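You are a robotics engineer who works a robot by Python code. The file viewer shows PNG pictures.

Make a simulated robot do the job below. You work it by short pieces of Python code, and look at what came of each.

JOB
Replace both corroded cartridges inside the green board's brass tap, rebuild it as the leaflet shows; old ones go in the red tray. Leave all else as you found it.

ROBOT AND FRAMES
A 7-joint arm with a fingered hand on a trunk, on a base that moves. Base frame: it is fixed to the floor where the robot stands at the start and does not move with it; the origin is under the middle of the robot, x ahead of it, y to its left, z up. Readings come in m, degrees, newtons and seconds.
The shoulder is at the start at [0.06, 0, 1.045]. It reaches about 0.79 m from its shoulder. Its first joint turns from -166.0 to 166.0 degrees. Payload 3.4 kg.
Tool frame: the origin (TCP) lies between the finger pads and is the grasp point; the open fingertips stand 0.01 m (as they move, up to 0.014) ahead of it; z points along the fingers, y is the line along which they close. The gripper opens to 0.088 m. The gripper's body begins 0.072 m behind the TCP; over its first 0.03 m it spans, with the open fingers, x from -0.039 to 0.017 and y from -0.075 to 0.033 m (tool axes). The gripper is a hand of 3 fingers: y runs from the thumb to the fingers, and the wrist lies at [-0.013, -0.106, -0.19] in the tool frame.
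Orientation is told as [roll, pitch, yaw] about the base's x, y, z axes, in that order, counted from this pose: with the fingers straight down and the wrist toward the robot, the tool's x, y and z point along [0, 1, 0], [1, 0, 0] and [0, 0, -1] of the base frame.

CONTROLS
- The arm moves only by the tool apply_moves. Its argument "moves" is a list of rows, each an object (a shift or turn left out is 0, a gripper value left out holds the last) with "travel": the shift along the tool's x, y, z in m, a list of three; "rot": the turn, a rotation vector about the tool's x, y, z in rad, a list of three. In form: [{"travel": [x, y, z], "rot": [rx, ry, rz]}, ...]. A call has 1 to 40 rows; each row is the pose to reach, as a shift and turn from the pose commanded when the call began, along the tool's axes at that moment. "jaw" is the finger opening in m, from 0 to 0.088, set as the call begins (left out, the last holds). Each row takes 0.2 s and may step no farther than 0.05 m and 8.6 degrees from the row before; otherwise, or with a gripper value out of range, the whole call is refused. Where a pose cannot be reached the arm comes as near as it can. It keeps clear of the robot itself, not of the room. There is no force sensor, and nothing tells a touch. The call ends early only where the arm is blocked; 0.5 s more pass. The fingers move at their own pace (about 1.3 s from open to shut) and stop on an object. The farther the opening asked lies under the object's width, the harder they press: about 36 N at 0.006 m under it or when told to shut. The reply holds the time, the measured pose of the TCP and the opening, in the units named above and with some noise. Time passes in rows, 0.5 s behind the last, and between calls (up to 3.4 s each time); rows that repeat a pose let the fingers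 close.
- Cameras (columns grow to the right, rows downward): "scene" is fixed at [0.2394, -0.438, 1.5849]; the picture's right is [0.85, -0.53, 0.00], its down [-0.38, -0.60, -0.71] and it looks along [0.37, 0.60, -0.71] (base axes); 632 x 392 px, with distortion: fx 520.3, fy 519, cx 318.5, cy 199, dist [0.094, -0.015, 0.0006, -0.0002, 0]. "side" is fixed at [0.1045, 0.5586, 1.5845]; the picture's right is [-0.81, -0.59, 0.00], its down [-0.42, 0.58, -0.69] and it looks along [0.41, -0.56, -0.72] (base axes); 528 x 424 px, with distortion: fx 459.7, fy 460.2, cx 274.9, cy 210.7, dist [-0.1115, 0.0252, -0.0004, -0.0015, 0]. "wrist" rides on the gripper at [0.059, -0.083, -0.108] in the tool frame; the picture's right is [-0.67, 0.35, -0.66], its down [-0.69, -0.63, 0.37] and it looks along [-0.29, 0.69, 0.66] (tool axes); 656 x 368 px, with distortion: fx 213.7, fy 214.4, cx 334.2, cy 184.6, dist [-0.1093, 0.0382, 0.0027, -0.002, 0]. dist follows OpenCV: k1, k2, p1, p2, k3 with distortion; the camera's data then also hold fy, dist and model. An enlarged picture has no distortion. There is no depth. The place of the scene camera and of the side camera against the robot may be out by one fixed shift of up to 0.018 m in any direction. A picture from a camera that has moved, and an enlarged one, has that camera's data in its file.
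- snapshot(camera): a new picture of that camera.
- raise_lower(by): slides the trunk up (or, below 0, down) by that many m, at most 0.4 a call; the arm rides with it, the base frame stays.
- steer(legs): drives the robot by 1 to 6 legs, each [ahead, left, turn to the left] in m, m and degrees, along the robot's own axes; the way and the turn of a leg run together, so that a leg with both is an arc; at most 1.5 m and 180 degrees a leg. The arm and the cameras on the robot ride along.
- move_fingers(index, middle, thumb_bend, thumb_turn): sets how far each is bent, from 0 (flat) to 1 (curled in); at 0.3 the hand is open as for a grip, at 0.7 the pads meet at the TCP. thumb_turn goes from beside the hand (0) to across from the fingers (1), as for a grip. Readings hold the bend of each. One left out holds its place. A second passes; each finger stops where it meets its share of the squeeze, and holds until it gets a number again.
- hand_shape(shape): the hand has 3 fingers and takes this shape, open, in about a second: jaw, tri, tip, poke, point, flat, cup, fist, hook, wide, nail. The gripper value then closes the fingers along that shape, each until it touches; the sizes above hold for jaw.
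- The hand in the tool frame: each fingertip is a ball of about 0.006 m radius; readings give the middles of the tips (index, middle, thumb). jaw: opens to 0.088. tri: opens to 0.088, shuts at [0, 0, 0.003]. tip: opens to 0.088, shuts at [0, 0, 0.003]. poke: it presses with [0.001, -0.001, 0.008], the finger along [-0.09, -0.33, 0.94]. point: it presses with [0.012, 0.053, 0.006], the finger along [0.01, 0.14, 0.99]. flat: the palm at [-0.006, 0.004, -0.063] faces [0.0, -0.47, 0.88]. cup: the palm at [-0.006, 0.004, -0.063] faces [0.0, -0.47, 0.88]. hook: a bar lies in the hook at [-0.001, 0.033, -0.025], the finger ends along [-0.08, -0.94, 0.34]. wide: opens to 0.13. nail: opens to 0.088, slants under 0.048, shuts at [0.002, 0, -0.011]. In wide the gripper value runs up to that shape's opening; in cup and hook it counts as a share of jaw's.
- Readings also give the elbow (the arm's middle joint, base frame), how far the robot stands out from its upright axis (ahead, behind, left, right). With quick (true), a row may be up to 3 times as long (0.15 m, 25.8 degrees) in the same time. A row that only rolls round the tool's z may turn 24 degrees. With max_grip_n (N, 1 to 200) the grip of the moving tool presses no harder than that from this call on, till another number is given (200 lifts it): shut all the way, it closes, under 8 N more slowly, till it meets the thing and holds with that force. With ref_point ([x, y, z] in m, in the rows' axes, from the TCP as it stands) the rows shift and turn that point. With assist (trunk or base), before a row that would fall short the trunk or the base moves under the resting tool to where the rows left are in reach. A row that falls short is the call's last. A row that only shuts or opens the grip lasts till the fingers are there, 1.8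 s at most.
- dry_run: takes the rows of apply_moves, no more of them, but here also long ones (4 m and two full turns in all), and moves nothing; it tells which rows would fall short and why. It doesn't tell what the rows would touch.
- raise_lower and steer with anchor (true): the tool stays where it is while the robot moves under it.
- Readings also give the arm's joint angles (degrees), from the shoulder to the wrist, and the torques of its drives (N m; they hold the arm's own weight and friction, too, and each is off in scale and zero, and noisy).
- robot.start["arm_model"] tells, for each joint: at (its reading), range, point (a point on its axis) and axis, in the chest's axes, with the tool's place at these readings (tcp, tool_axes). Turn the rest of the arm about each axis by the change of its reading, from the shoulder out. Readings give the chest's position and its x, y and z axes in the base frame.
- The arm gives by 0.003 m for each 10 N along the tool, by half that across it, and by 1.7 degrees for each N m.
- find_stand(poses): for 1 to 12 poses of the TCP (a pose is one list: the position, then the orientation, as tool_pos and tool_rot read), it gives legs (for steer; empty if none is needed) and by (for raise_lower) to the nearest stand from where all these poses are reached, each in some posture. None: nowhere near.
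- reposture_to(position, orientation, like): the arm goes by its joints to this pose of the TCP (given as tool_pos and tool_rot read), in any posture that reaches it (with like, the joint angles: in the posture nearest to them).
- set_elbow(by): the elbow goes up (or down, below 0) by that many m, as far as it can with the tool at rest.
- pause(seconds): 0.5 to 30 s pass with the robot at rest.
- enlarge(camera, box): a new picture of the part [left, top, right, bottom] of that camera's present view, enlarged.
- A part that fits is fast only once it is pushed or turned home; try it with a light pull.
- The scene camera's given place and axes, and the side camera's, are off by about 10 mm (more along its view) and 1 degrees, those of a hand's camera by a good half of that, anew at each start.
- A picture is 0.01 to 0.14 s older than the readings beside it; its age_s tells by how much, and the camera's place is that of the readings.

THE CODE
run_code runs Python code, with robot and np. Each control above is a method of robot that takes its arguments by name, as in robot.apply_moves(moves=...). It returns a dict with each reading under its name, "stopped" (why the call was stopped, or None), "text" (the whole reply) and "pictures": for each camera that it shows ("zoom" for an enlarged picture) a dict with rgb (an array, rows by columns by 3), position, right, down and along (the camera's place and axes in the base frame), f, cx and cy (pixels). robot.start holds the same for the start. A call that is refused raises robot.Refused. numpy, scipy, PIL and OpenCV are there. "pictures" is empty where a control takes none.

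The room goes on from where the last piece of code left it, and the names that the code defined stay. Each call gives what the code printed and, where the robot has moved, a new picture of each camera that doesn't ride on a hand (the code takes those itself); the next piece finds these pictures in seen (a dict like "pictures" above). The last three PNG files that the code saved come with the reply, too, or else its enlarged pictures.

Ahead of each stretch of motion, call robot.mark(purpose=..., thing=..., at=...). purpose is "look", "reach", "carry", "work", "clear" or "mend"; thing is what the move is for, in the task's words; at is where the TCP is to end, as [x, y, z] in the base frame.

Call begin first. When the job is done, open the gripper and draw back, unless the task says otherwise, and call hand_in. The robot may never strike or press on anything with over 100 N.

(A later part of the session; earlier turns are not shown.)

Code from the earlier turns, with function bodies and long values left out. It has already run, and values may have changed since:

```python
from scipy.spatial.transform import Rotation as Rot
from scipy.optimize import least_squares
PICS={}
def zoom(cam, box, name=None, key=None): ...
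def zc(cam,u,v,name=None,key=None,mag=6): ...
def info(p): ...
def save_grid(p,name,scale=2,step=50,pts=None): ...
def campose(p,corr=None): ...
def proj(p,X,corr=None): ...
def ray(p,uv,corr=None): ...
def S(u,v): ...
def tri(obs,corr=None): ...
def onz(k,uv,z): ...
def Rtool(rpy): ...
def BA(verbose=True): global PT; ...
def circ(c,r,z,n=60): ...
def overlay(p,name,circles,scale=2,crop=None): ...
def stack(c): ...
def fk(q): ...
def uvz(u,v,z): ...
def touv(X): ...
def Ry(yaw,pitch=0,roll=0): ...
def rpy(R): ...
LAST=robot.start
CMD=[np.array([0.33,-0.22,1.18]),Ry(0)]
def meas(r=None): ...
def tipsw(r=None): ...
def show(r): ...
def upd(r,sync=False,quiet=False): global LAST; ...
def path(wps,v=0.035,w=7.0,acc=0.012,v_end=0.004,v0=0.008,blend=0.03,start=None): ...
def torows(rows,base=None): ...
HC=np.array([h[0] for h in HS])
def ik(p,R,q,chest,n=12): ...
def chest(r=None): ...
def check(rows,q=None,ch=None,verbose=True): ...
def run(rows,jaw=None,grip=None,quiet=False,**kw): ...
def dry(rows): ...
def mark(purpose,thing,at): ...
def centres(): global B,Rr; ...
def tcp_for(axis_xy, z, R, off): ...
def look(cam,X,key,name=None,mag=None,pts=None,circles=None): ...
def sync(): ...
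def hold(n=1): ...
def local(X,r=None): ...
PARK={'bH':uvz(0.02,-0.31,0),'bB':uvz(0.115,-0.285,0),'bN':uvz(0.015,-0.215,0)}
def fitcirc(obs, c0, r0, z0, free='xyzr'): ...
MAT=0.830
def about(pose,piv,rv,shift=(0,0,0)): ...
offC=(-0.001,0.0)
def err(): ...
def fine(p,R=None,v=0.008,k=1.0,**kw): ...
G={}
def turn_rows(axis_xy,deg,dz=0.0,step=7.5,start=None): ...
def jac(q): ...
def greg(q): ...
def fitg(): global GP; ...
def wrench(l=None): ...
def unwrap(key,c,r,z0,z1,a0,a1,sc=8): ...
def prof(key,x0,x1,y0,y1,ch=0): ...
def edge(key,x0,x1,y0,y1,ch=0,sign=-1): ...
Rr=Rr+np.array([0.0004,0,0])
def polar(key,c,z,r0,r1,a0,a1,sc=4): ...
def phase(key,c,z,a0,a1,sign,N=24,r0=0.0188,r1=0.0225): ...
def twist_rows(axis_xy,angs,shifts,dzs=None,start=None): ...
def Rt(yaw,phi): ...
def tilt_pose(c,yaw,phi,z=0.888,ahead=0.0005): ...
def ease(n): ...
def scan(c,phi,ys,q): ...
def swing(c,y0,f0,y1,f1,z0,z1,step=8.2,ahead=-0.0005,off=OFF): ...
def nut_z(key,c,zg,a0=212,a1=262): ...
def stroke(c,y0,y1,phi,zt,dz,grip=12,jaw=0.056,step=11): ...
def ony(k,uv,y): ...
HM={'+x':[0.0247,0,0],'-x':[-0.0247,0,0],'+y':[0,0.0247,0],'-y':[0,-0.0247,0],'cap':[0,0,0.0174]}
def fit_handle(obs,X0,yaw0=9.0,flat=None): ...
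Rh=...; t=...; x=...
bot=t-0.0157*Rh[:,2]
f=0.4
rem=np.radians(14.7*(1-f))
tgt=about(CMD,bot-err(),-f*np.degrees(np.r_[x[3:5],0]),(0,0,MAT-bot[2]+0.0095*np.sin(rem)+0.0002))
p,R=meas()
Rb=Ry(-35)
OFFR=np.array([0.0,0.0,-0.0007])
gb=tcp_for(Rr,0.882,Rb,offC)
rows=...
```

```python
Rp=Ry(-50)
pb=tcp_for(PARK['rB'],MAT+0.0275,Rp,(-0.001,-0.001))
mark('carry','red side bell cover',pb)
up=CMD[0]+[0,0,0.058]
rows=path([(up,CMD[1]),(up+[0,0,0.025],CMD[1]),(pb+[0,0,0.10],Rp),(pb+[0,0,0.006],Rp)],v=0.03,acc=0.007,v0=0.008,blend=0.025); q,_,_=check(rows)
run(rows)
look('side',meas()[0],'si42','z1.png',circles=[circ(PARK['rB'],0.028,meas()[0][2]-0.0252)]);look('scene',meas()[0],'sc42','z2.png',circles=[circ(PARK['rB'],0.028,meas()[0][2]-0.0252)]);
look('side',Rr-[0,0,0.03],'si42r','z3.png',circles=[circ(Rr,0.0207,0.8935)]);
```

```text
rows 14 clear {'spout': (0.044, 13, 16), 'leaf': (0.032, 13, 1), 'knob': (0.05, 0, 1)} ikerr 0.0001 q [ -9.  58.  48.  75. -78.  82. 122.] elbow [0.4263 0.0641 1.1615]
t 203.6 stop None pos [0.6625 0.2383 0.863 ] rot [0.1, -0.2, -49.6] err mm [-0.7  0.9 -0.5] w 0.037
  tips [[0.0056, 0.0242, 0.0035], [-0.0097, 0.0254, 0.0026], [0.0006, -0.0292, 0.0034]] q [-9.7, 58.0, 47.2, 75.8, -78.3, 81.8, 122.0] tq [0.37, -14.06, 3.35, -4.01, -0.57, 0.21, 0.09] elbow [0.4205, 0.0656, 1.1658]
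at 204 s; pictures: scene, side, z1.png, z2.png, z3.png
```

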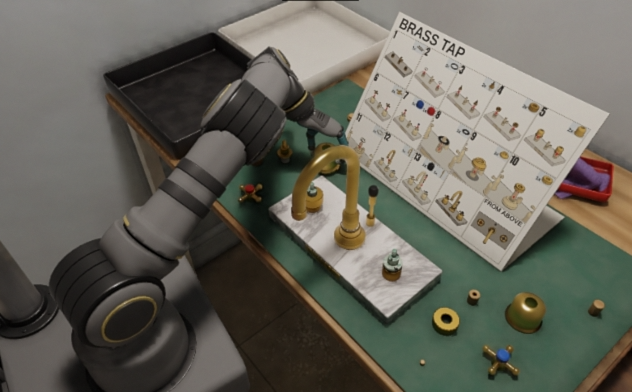

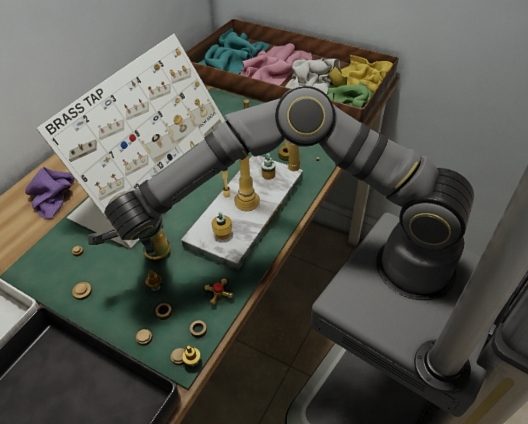

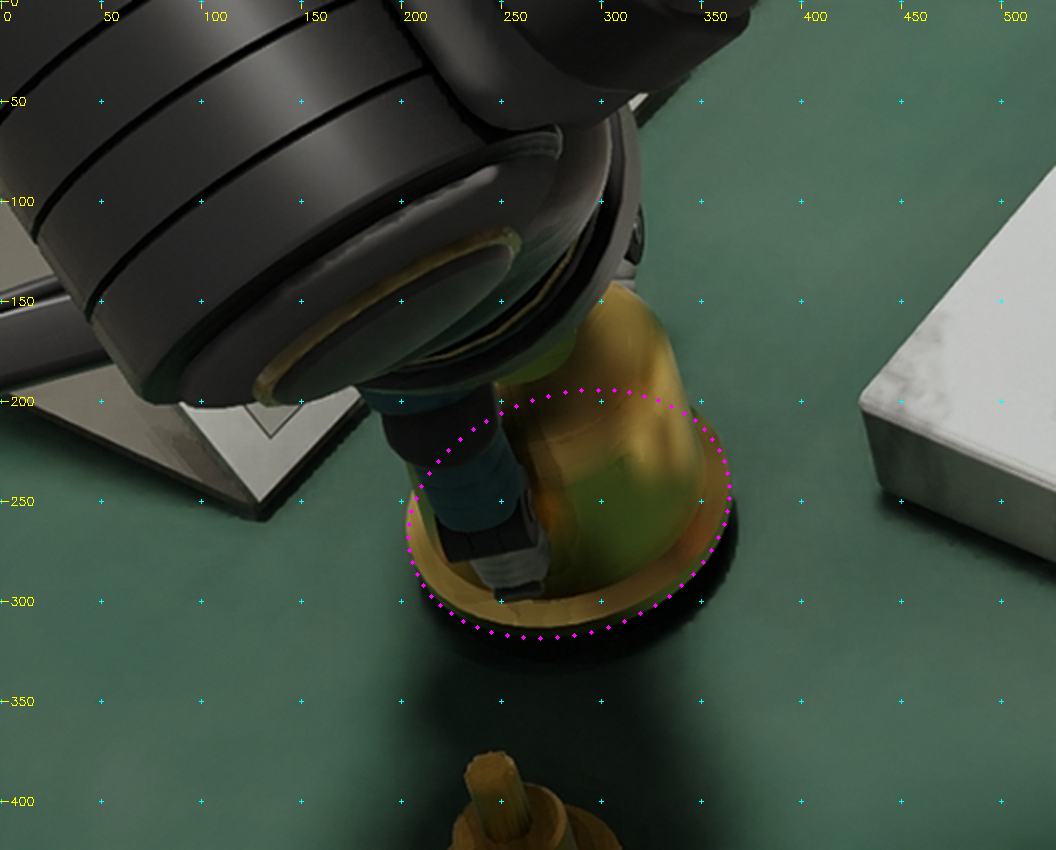

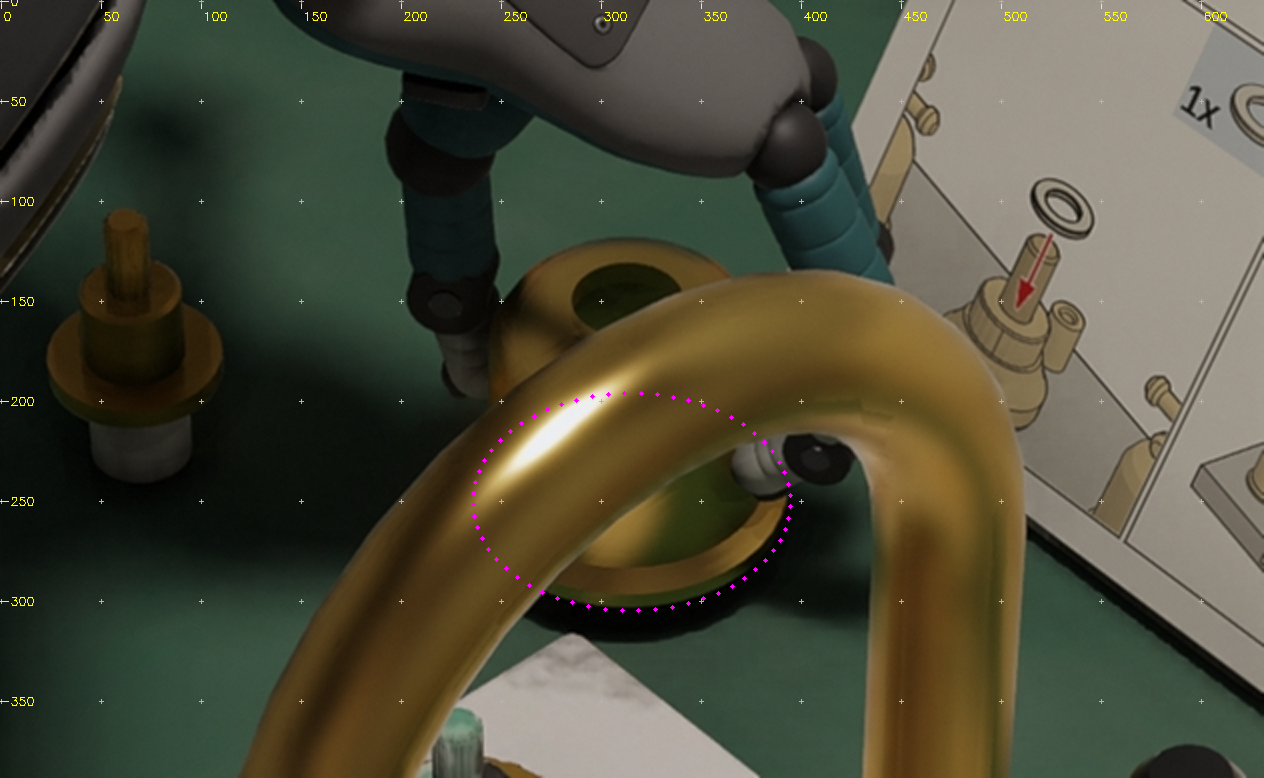

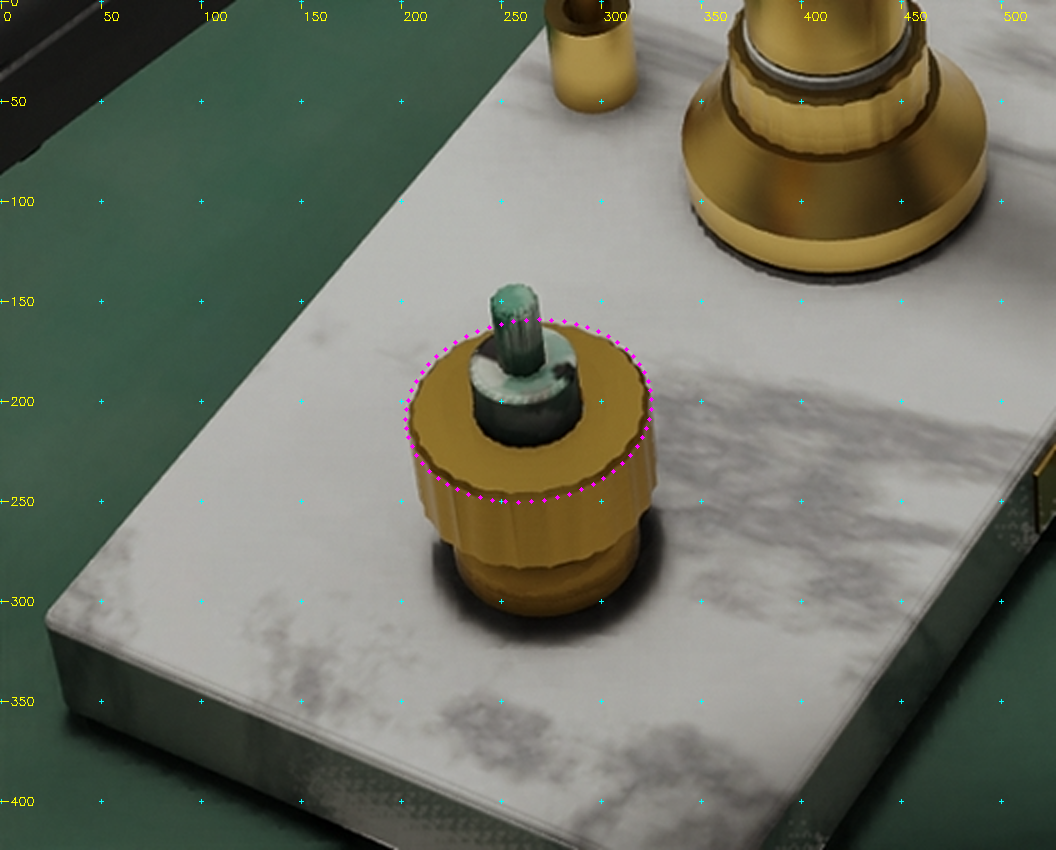

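```python
run(path([(CMD[0]-[0,0,0.008],CMD[1])],v=0.004,v0=0.004,v_end=0.002)); print(wrench())
mark('clear','red side bell cover',CMD[0]+[0,0,0.06])
run(hold(),jaw=0.062)
gt,Rgt=tilt_pose(Rr,-5,-55,0.885,-0.0015)
rows=path([(CMD[0]+[0,0,0.085],CMD[1]),(gt+[0,0.01,0.085],Rt(-12,-48)),(gt+[0,0,0.045],Rgt),(gt+[0,0,0.008],Rgt)],v=0.035,blend=0.03); q,_,_=check(rows)
print('cam low',min((p+R@HC[-1])[2] for p,R in rows)-0.028)
st=swing(Rr,-5,-55,28,-55,0.885,0.885); q,_,_=check(st,q=q)
print('cam',[np.round(p+R@HC[-1],3) for p,R in st])
back=swing(Rr,28,-55,-155,-15,0.885,0.888,step=12)
for k in range(0,len(back),3): q,_,_=check(back[k:k+3],q=q)
for rep in range(2):
    fw=swing(Rr,-155,-15,20,-15,0.888,0.888,step=12)
    for k in range(0,len(fw),4): q,_,_=check(fw[k:k+4],q=q)
    q,_,_=check(fw[::-1],q=q)
```

```text
t 204.8 stop None pos [0.6622 0.2371 0.8556] rot [0.1, -0.2, -49.6] err mm [-1.  -0.3  0.1] w 0.037
  tips [[0.0056, 0.0242, 0.0035], [-0.0097, 0.0254, 0.0026], [0.0006, -0.0292, 0.0034]] q [-9.9, 58.7, 46.7, 75.9, -78.6, 81.0, 122.6] tq [-0.09, -13.36, 3.33, -3.61, -0.55, 0.25, 0.09] elbow [0.4246, 0.067, 1.1624]
[-2.83 -0.49  1.19  0.04 -0.08 -0.12]
t 205.9 stop None pos [0.6623 0.2367 0.8559] rot [0.1, -0.2, -49.6] err mm [-0.9 -0.7  0.4] w 0.0634
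  tips [[0.0052, 0.0366, 0.0025], [-0.0102, 0.0375, 0.0028], [-0.0001, -0.0389, 0.0027]] q [-9.8, 58.7, 46.6, 75.9, -78.6, 81.0, 122.5] tq [0.43, -12.2, 3.01, -3.74, -0.42, 0.11, 0.03] elbow [0.4246, 0.067, 1.1624]
rows 16 clear {'spout': (0.047, 0, 16), 'leaf': (0.035, 0, 1), 'knob': (0.08, 15, 1)} ikerr 0.0001 q [ -9.  47.  46. 106. -88.  97.  79.] elbow [0.4005 0.0588 1.2045]
cam low 0.8820594431844563
rows 6 clear {'spout': (0.076, 0, 15), 'leaf': (0.122, 0, 1), 'knob': (0.081, 0, 1)} ikerr 0.0 q [  -0.   33.   49.  132. -110.   76.   79.] elbow [0.3627 0.0269 1.2497]
cam [array([0.47 , 0.278, 0.902]), array([0.454, 0.267, 0.902]), array([0.44 , 0.253, 0.902]), array([0.427, 0.238, 0.902]), array([0.416, 0.222, 0.902]), array([0.411, 0.213, 0.902])]
rows 3 clear {'spout': (0.077, 0, 0), 'leaf': (0.123, 2, 1), 'knob': (0.08, 2, 1)} ikerr 0.0 q [ -5.  43.  48. 113. -89.  89.  82.] elbow [0.3905 0.0419 1.2212]
rows 3 clear {'spout': (0.057, 2, 16), 'leaf': (0.122, 0, 1), 'knob': (0.057, 2, 1)} ikerr 0.0 q [ -7.  51.  46.  91. -72. 101.  94.] elbow [0.4138 0.0508 1.1892]
rows 3 clear {'spout': (0.031, 2, 16), 'leaf': (0.089, 2, 9), 'knob': (0.043, 2, 3)} ikerr 0.0 q [ -5.  57.  44.  76. -56. 109. 113.] elbow [0.4281 0.0464 1.1673]
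rows 3 clear {'spout': (0.008, 2, 15), 'leaf': (0.057, 2, 9), 'knob': (0.038, 1, 3)} ikerr 0.0 q [ -1.  58.  43.  69. -40. 111. 139.] elbow [0.4338 0.0287 1.1616]
rows 3 clear {'spout': (-0.005, 2, 14), 'leaf': (0.056, 0, 9), 'knob': (0.048, 0, 3)} ikerr 0.0 q [  5.  55.  41.  71. -23. 105. 168.] elbow [0.4298 0.0048 1.1724]
rows 2 clear {'spout': (0.0, 0, 14), 'leaf': (0.079, 0, 9), 'knob': (0.055, 1, 9)} ikerr 0.0118 q [ -4.  48.  21.  74.  -4.  99. 172.] elbow [0.4132 0.027  1.1963]
rows 4 clear {'spout': (0.013, 0, 14), 'leaf': (0.072, 2, 9), 'knob': (0.055, 3, 3)} ikerr 0.0 q [-11.  47.  23.  76. -26. 100. 147.] elbow [0.4056 0.0536 1.1998]
rows 4 clear {'spout': (0.029, 0, 3), 'leaf': (0.083, 0, 9), 'knob': (0.044, 2, 3)} ikerr 0.0 q [-12.  36.  28.  96. -48.  84. 121.] elbow [0.3716 0.0552 1.2363]
rows 4 clear {'spout': (0.04, 0, 1), 'leaf': (0.13, 3, 1), 'knob': (0.046, 0, 1)} ikerr 0.0 q [ -6.  21.  33. 120. -67.  56. 100.] elbow [0.3173 0.0328 1.2779]
rows 4 clear {'spout': (0.045, 3, 8), 'leaf': (0.128, 1, 1), 'knob': (0.066, 0, 1)} ikerr 0.0 q [  3.   8.  32. 135. -88.  21.  83.] elbow [0.2678 0.0154 1.2983]
rows 16 clear {'spout': (0.012, 15, 14), 'leaf': (0.072, 13, 9), 'knob': (0.044, 9, 3)} ikerr 0.0 q [ -5.  48.  21.  73.  -7. 100. 170.] elbow [0.414  0.0313 1.1944]
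rows 4 clear {'spout': (0.012, 0, 14), 'leaf': (0.072, 2, 9), 'knob': (0.055, 3, 3)} ikerr 0.0 q [-10.  47.  24.  76. -26. 100. 148.] elbow [0.4062 0.0525 1.1994]
rows 4 clear {'spout': (0.029, 0, 3), 'leaf': (0.083, 0, 9), 'knob': (0.044, 2, 3)} ikerr 0.0 q [-12.  37.  29.  96. -48.  84. 122.] elbow [0.3725 0.054  1.2359]
rows 4 clear {'spout': (0.04, 0, 1), 'leaf': (0.13, 3, 1), 'knob': (0.046, 0, 1)} ikerr 0.0 q [ -6.  21.  34. 120. -67.  56. 100.] elbow [0.3181 0.0318 1.2776]
rows 4 clear {'spout': (0.045, 3, 8), 'leaf': (0.128, 1, 1), 'knob': (0.066, 0, 1)} ikerr 0.0 q [  4.   8.  33. 135. -88.  21.  83.] elbow [0.2682 0.0148 1.2983]
rows 16 clear {'spout': (0.012, 15, 14), 'leaf': (0.072, 13, 9), 'knob': (0.044, 9, 3)} ikerr 0.0 q [ -4.  48.  22.  73.  -8. 100. 171.] elbow [0.4144 0.03   1.194 ]
at 206 s; pictures: scene, side
```

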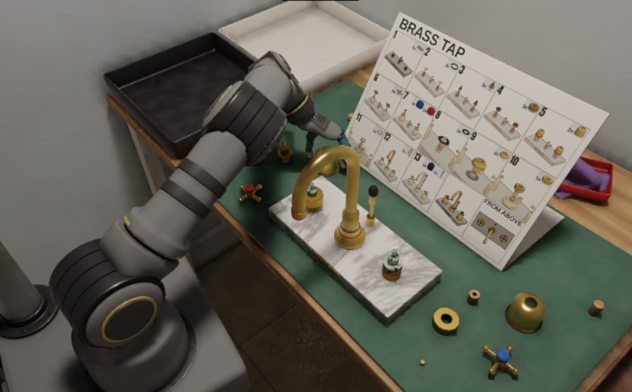

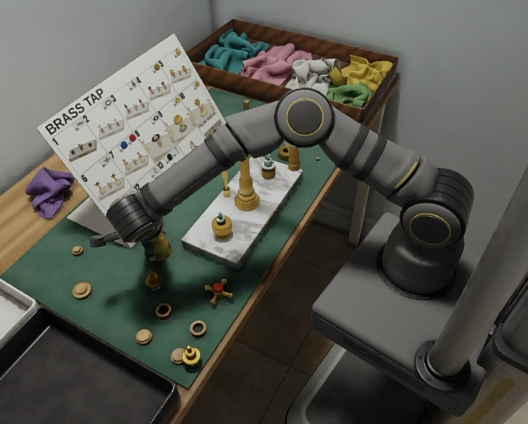

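```python
mark('reach','red side nut',gt)
r=robot.set_elbow(by=0.06); upd(r); print(r['text'][:200])
q,_,_=check(rows)
st=swing(Rr,-5,-55,28,-55,0.885,0.885); q,_,_=check(st,q=q)
back=swing(Rr,28,-55,-155,-15,0.885,0.888,step=12); q,_,_=check(back,q=q)
for rep in range(3):
    fw=swing(Rr,-155,-15,20,-15,0.888,0.888,step=12); q,_,_=check(fw,q=q); q,_,_=check(fw[::-1],q=q)
```

```text
t 207.0 stop None pos [0.6622 0.2367 0.8558] rot [0.1, -0.2, -49.6] err mm [-1.  -0.7  0.3] w 0.0629
  tips [[0.0044, 0.0361, 0.0033], [-0.0102, 0.0375, 0.0028], [-0.0001, -0.0382, 0.0029]] q [-22.2, 51.2, 25.3, 75.9, -61.9, 71.0, 118.7] tq [-0.25, -13.33, 1.3, -4.67, -0.33, 0.05, -0.01] elbow [0.3998, 0.0993, 1.1816]
time_s: 207.0
tool_pos: [0.6622, 0.2367, 0.8558]
tool_rot: [0.1, -0.2, -49.6]
grip_width: 0.0629
shape: jaw
bend: [0.42, 0.42, 0.41, 0.99]
fingertips: [[0.0044, 0.0361, 0.0033], [-0.0102, 0.0375, 0.00
rows 16 clear {'spout': (0.079, 15, 0), 'leaf': (0.035, 0, 1), 'knob': (0.08, 15, 1)} ikerr 0.0001 q [-24.  39.  27. 106. -78.  86.  77.] elbow [0.3654 0.0929 1.2258]
rows 6 clear {'spout': (0.077, 0, 0), 'leaf': (0.122, 0, 1), 'knob': (0.081, 0, 1)} ikerr 0.0 q [ -21.   25.   27.  132. -104.   65.   82.] elbow [0.3241 0.0644 1.2664]
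rows 17 clear {'spout': (0.012, 16, 14), 'leaf': (0.056, 12, 9), 'knob': (0.038, 10, 3)} ikerr 0.0 q [ -7.  47.  15.  74.  -1.  99. 172.] elbow [0.4097 0.0368 1.1978]
rows 16 clear {'spout': (0.017, 0, 14), 'leaf': (0.072, 2, 9), 'knob': (0.044, 6, 3)} ikerr 0.0 q [ -3.   8.  25. 135. -86.  20.  82.] elbow [0.2648 0.0192 1.2978]
rows 16 clear {'spout': (0.017, 15, 14), 'leaf': (0.072, 13, 9), 'knob': (0.044, 9, 3)} ikerr 0.0 q [ -8.  47.  16.  73.  -4. 100. 168.] elbow [0.4104 0.0404 1.1959]
rows 16 clear {'spout': (0.017, 0, 14), 'leaf': (0.072, 2, 9), 'knob': (0.044, 6, 3)} ikerr 0.0 q [ -3.   8.  26. 135. -86.  20.  82.] elbow [0.2649 0.0189 1.2978]
rows 16 clear {'spout': (0.016, 15, 14), 'leaf': (0.072, 13, 9), 'knob': (0.044, 9, 3)} ikerr 0.0 q [ -8.  47.  16.  73.  -5. 100. 168.] elbow [0.4107 0.0396 1.1957]
rows 16 clear {'spout': (0.016, 0, 14), 'leaf': (0.072, 2, 9), 'knob': (0.044, 6, 3)} ikerr 0.0 q [ -2.   8.  26. 135. -87.  20.  82.] elbow [0.2651 0.0185 1.2978]
rows 16 clear {'spout': (0.016, 15, 14), 'leaf': (0.072, 13, 9), 'knob': (0.044, 9, 3)} ikerr 0.0 q [ -7.  48.  17.  73.  -5. 100. 169.] elbow [0.411  0.0387 1.1955]
at 207 s; pictures: scene, side
```

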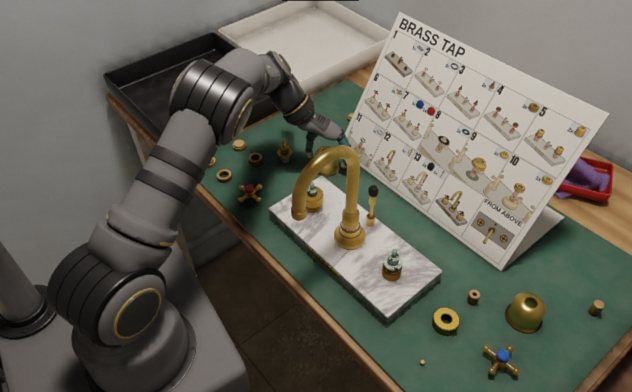

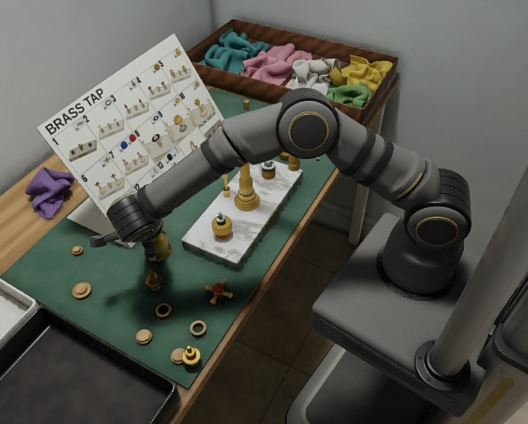

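```python
run(rows); print(tipsw()-Rr*[1,1,0])
look('wrist',Rr-[0,0,0.03],'w43','z1.png',pts=tipsw(),circles=[circ(Rr,0.0207,0.8935)]); look('scene',Rr-[0,0,0.03],'sc43','z2.png',pts=tipsw(),circles=[circ(Rr,0.0207,0.8935)]);
print(nut_z('si42r',Rr,0.8755,110,165))
```

```text
t 210.7 stop None pos [0.5657 0.1379 0.8945] rot [-55.1, -0.2, -4.8] err mm [0.8 0.4 1.5] w 0.0629
  tips [[0.0044, 0.0361, 0.0033], [-0.0102, 0.0375, 0.0028], [-0.0001, -0.0382, 0.0029]] q [-26.7, 38.6, 23.9, 105.6, -76.5, 84.6, 77.0] tq [0.34, -10.09, 1.09, -3.37, -0.42, 0.37, 0.06] elbow [0.3619, 0.0943, 1.2297]
[[ 0.0369 -0.0013  0.8891]
 [ 0.0376 -0.0093  0.9014]
 [-0.0373  0.0027  0.8928]]
(np.float64(0.87628), 'r 20.35 amp 0.194 phase 2.36 res 0.076')
at 211 s; pictures: scene, side, z1.png, z2.png
```

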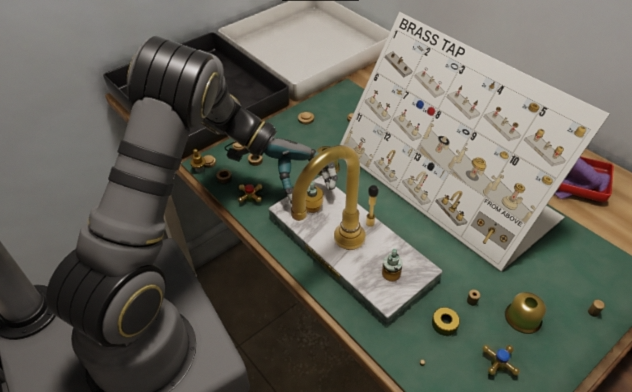

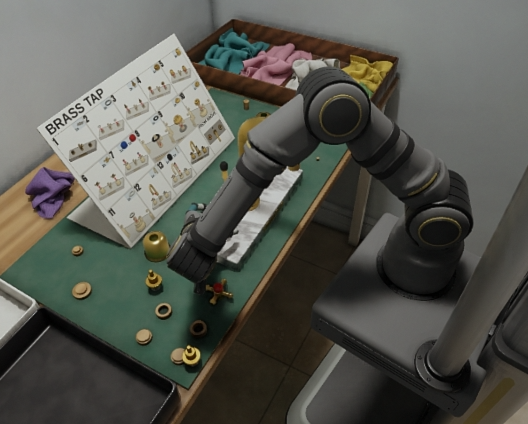

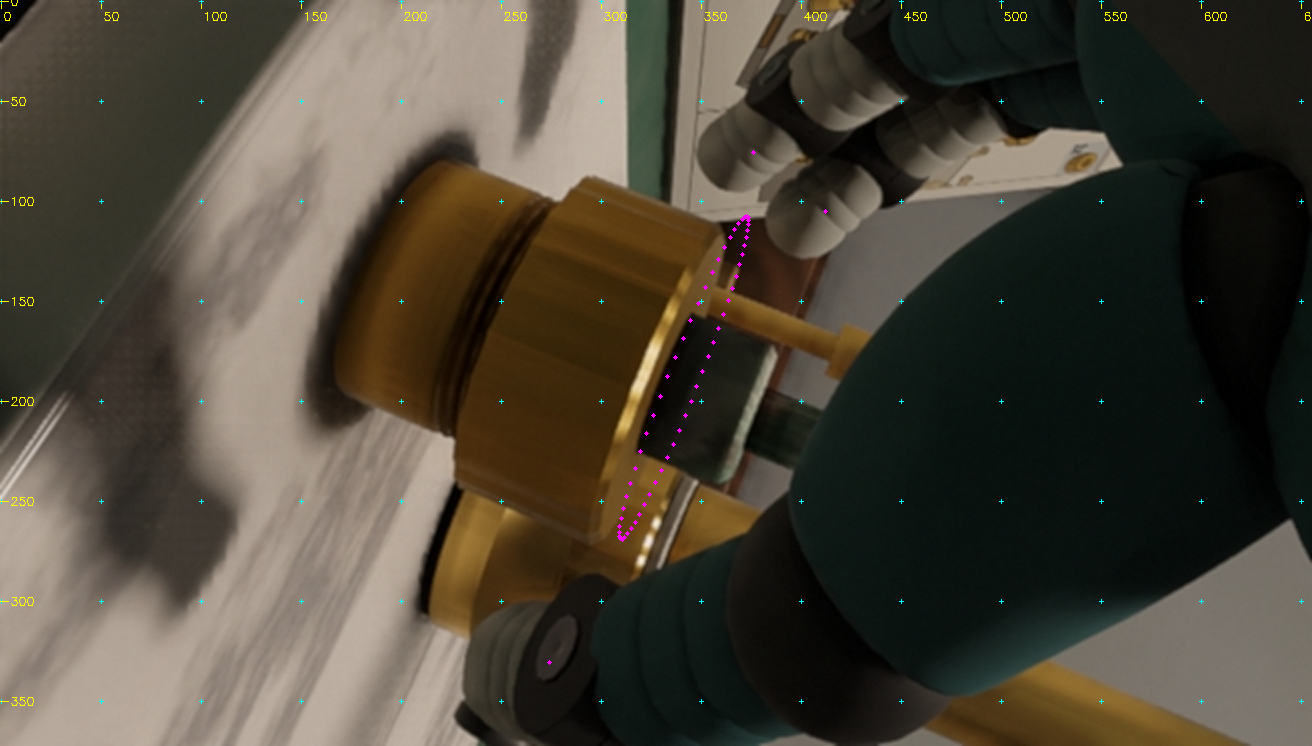

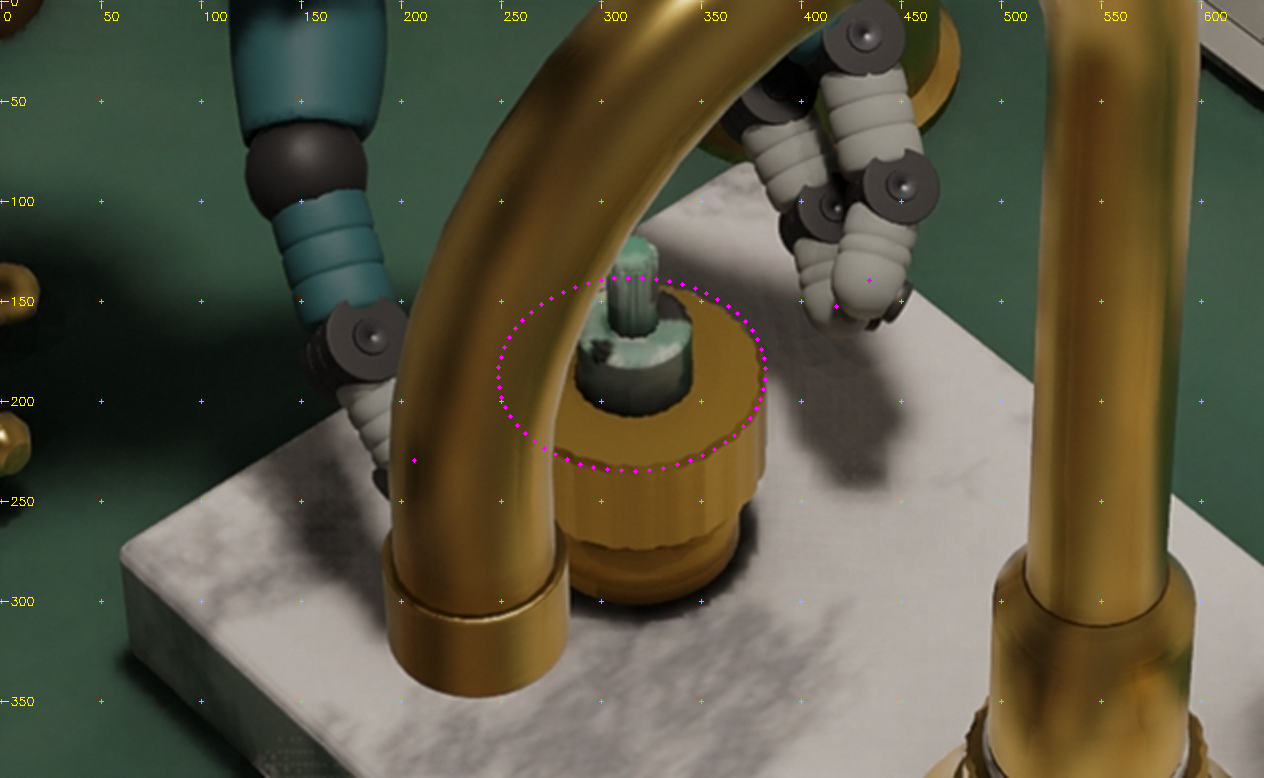

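```python
import inspect
print(gt, meas()[0], err(), CMD[0])
r=fine(gt)
print('tips rel axis',np.round(tipsw()-np.r_[Rr[:2],0],4), wrench())
p=look('wrist',np.r_[Rr[:2],0.885],'w57','z1.png',mag=2)
p=look('side',np.r_[Rr[:2],0.89],'si57','z2.png')
p=look('scene',np.r_[Rr[:2],0.89],'sc57','z3.png')
```

```text
[0.5649 0.1375 0.885 ] [0.5657 0.1379 0.8945] [0.0008 0.0004 0.0015] [0.5649 0.1375 0.893 ]
t 211.5 stop None pos [0.566  0.137  0.8851] rot [-55.1, -0.2, -4.8] err mm [ 1.9 -0.1  1.6] w 0.0629
  tips [[0.0044, 0.0361, 0.0033], [-0.0102, 0.0375, 0.0028], [-0.0001, -0.0382, 0.0029]] q [-27.0, 40.0, 23.5, 105.5, -77.1, 84.2, 78.2] tq [-0.07, -10.17, 0.93, -3.19, -0.43, 0.4, 0.07] elbow [0.365, 0.1002, 1.2233]
tips rel axis [[ 0.0372 -0.0022  0.8797]
 [ 0.0379 -0.0102  0.892 ]
 [-0.037   0.0018  0.8834]] [-2.   -0.34 -1.86 -0.44 -0.26  0.03]
at 212 s; pictures: scene, side, z1.png, z2.png, z3.png
```

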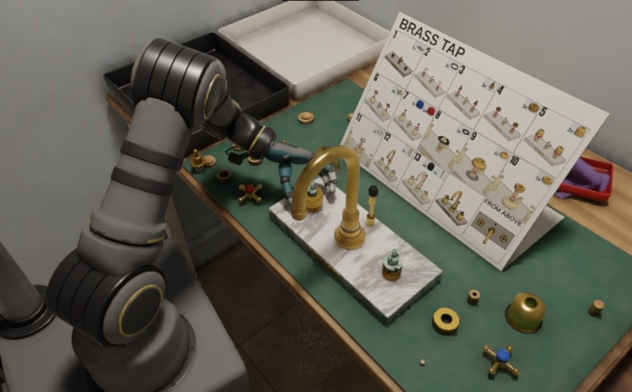

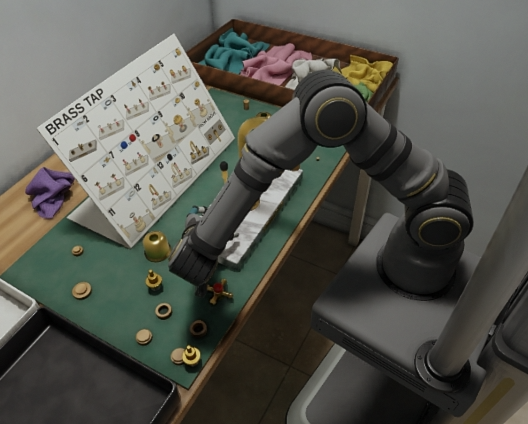

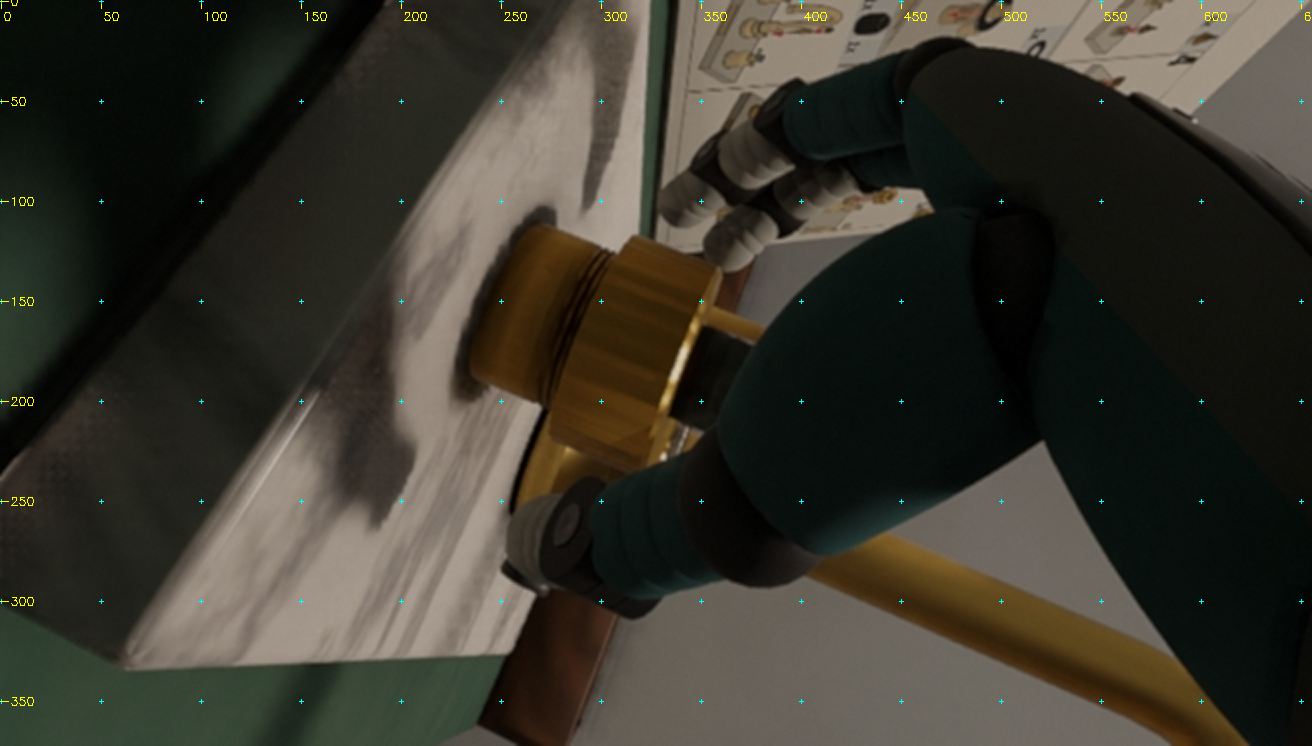

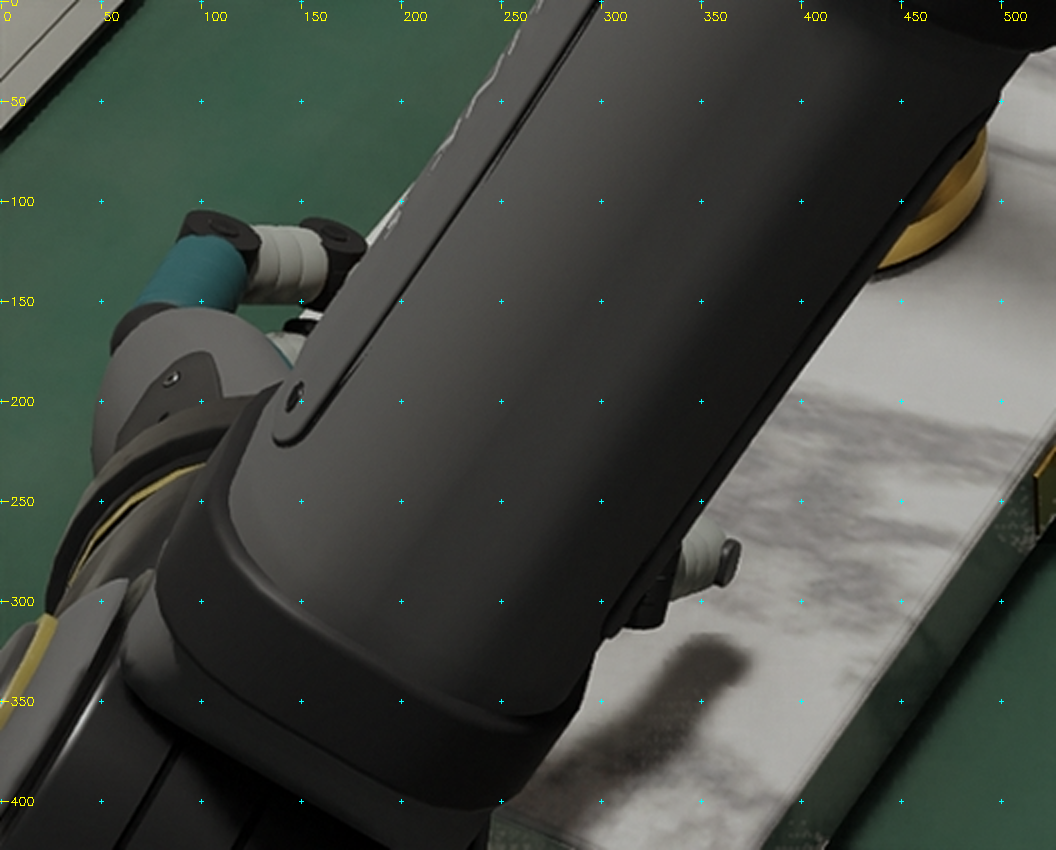

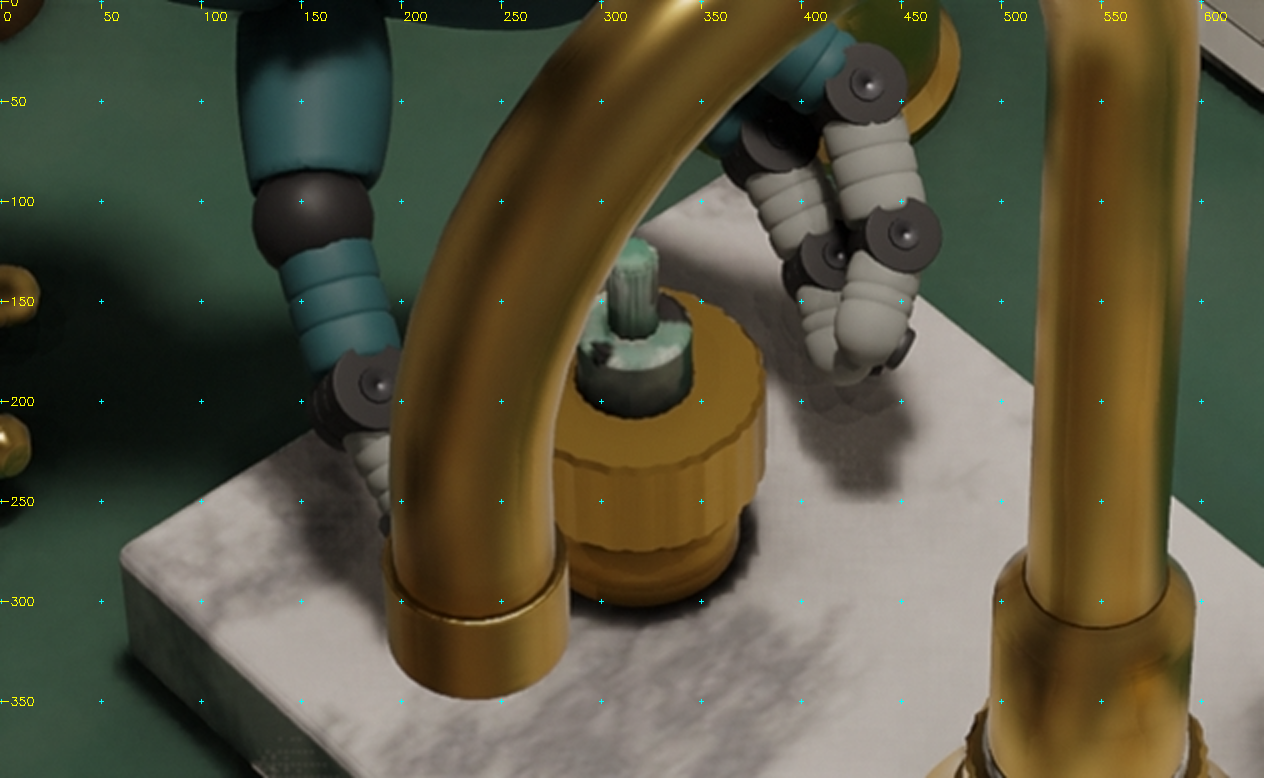

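```python
print(phase('sc57',Rr,0.8755,230,275,-1))
r=run(hold(4),jaw=0.0,grip=200)
print(wrench(),np.round(tipsw()-np.r_[Rr[:2],0],4))
p=look('scene',np.r_[Rr[:2],0.89],'sc58a','z1.png')
mark('work','red side nut',meas()[0])
r=run(twist_rows(Rr,[4,12,20,28,33],[0]*5))
print(wrench(),np.round(tipsw()-np.r_[Rr[:2],0],4))
p=look('scene',np.r_[Rr[:2],0.89],'sc58b','z2.png')
p=look('wrist',np.r_[Rr[:2],0.885],'w58','z3.png',mag=2)
```

```text
r 20.56 amp 0.196 phase 2.46 res 0.068
t 213.6 stop None pos [0.5658 0.1361 0.8842] rot [-55.0, -0.1, -4.9] err mm [ 1.7 -1.   0.7] w 0.0252
  tips [[0.0065, 0.0218, 0.0025], [-0.0111, 0.0213, 0.0034], [0.0003, -0.0241, 0.0028]] q [-27.0, 40.0, 23.4, 105.5, -76.9, 84.2, 78.4] tq [-0.89, -9.56, 1.97, -3.66, -0.35, 0.03, 0.01] elbow [0.3597, 0.0965, 1.2236]
[-1.34  3.24 -2.8  -0.71 -0.05 -0.25] [[ 0.0229 -0.0001  0.8775]
 [ 0.0214 -0.0108  0.8914]
 [-0.0232  0.      0.8823]]
t 215.2 stop None pos [0.5653 0.1364 0.8842] rot [-54.9, -0.2, 28.6] err mm [ 1.4 -1.2  0.7] w 0.0247
  tips [[0.0053, 0.0207, 0.0023], [-0.0116, 0.0212, 0.004], [0.0003, -0.0241, 0.0028]] q [-22.6, 25.0, 24.9, 132.3, -104.3, 63.9, 83.2] tq [-1.28, -6.95, 2.3, -1.55, 0.08, -0.54, 0.06] elbow [0.3216, 0.0625, 1.2682]
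[-6.72  0.65 -2.54 -0.13 -0.32  0.31] [[ 0.0182  0.0113  0.8786]
 [ 0.0239  0.0018  0.8915]
 [-0.0196 -0.013   0.8823]]
at 215 s; pictures: scene, side, z1.png, z2.png, z3.png
```

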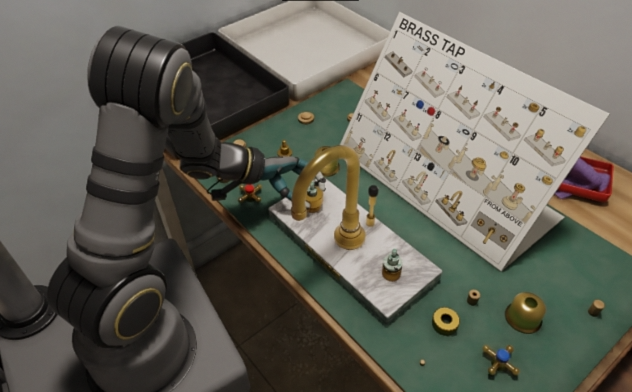

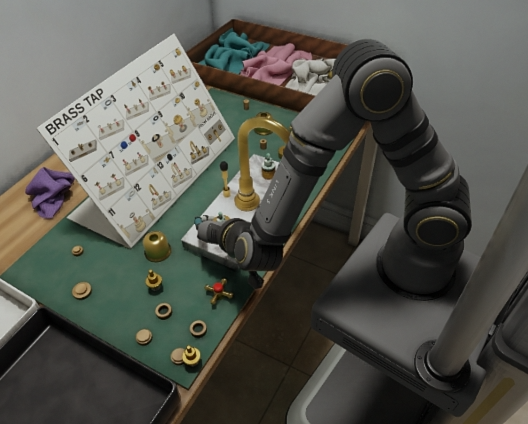

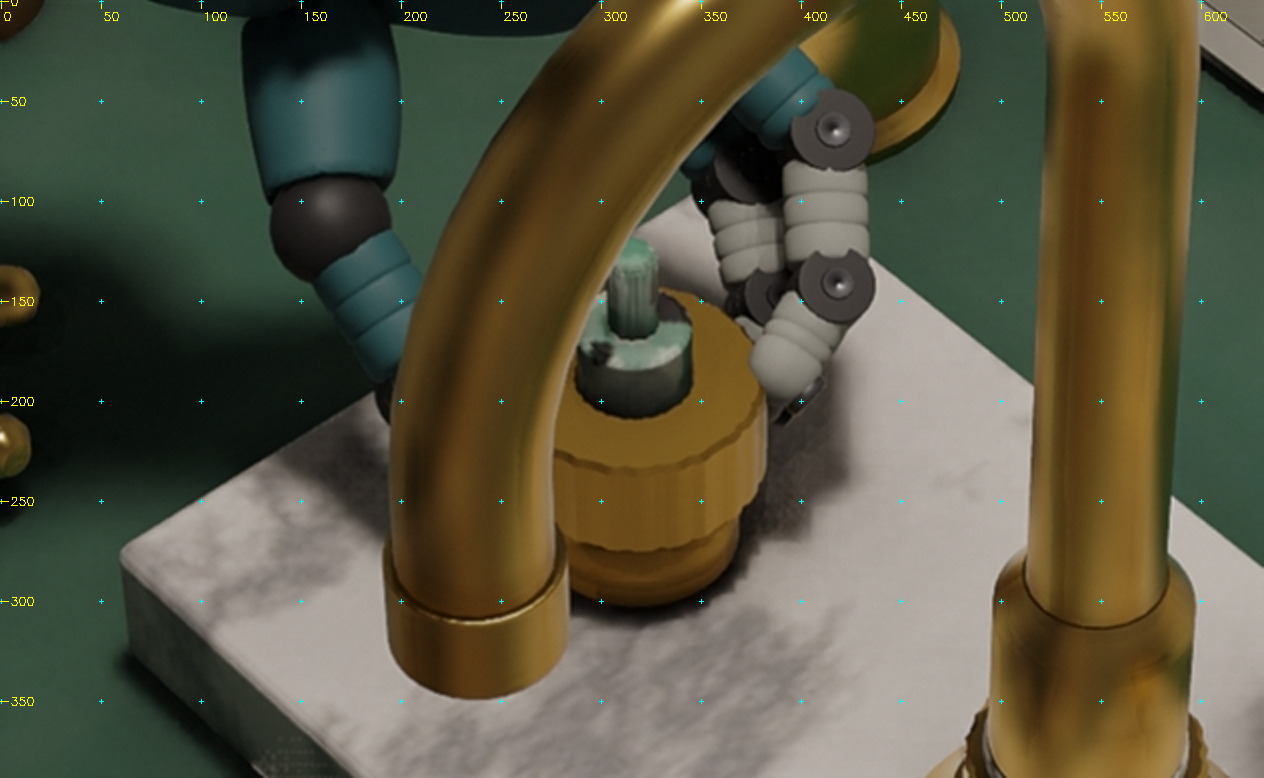

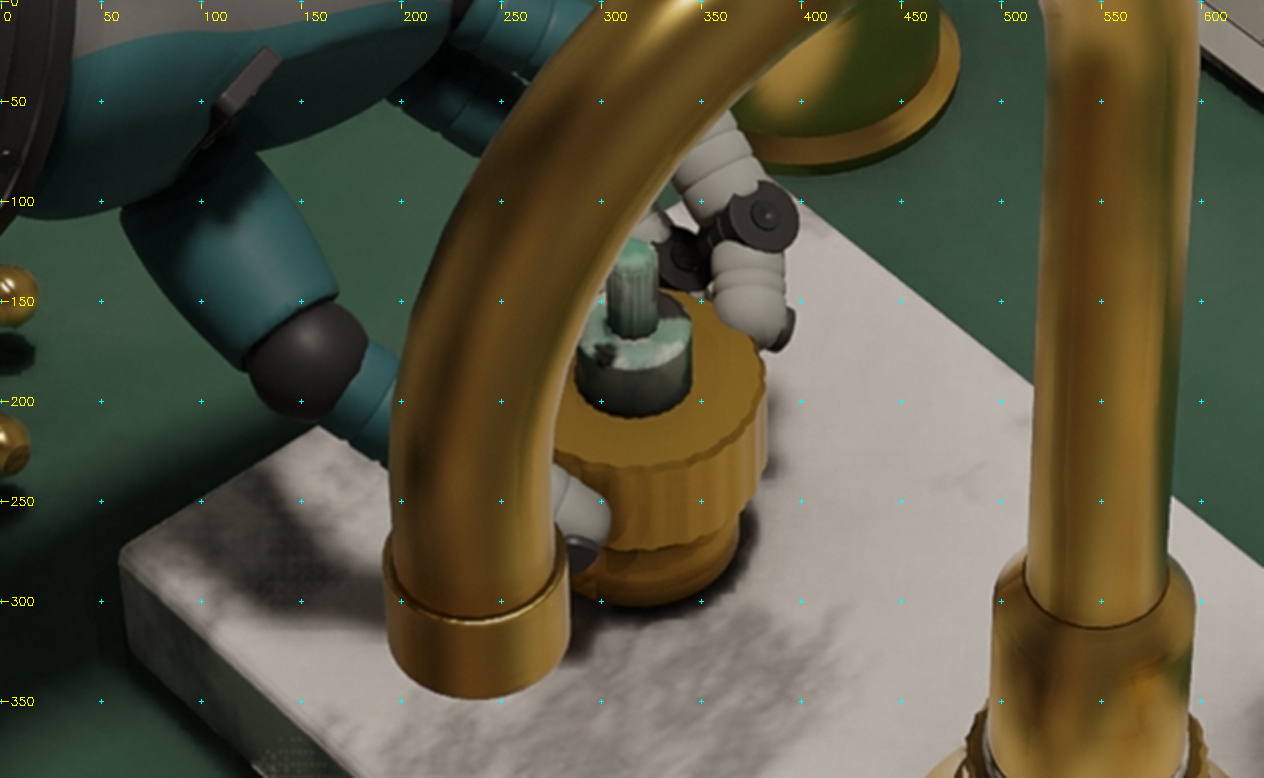

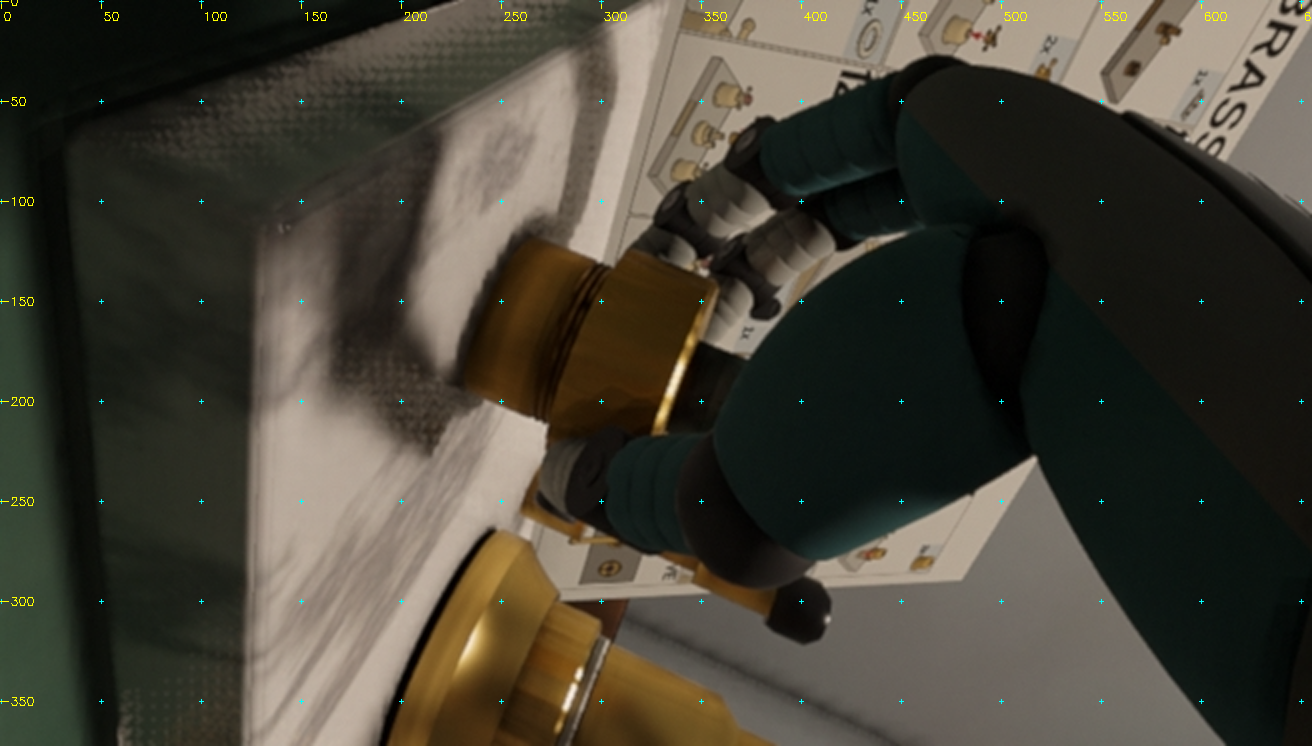

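```python
for k in ['sc57','sc58a','sc58b']: print(k,phase(k,Rr,0.8755,225,285,-1), phase(k,Rr,0.894,200,280,1) )
rows=swing(Rr,28,-55,-145,-15,0.885,0.888,step=13,off=np.zeros(3))
q,b,e=check(rows)
r2=twist_rows(Rr,list(ease(16)*165),[0]*16,start=rows[-1]); check(r2,q)
```

```text
sc57 r 20.60 amp 0.225 phase 1.14 res 0.252 r 21.56 amp 0.032 phase 3.01 res 0.304
sc58a r 20.57 amp 0.211 phase 1.68 res 0.174 r 21.61 amp 0.064 phase 0.75 res 0.238
sc58b r 20.43 amp 0.102 phase 7.67 res 0.215 r 21.25 amp 0.287 phase 12.89 res 0.565
rows 15 clear {'spout': (0.023, 14, 14), 'leaf': (0.059, 11, 9), 'knob': (0.038, 9, 3)} ikerr 0.0 q [-11.  47.  14.  73.  -5. 100. 164.] elbow [0.4101 0.0482 1.1955]
rows 16 clear {'spout': (0.028, 0, 14), 'leaf': (0.07, 1, 9), 'knob': (0.045, 5, 3)} ikerr 0.0 q [ -7.   8.  23. 135. -86.  20.  83.] elbow [0.265  0.0215 1.2981]
at 215 s; pictures: none, as the robot has not moved
```

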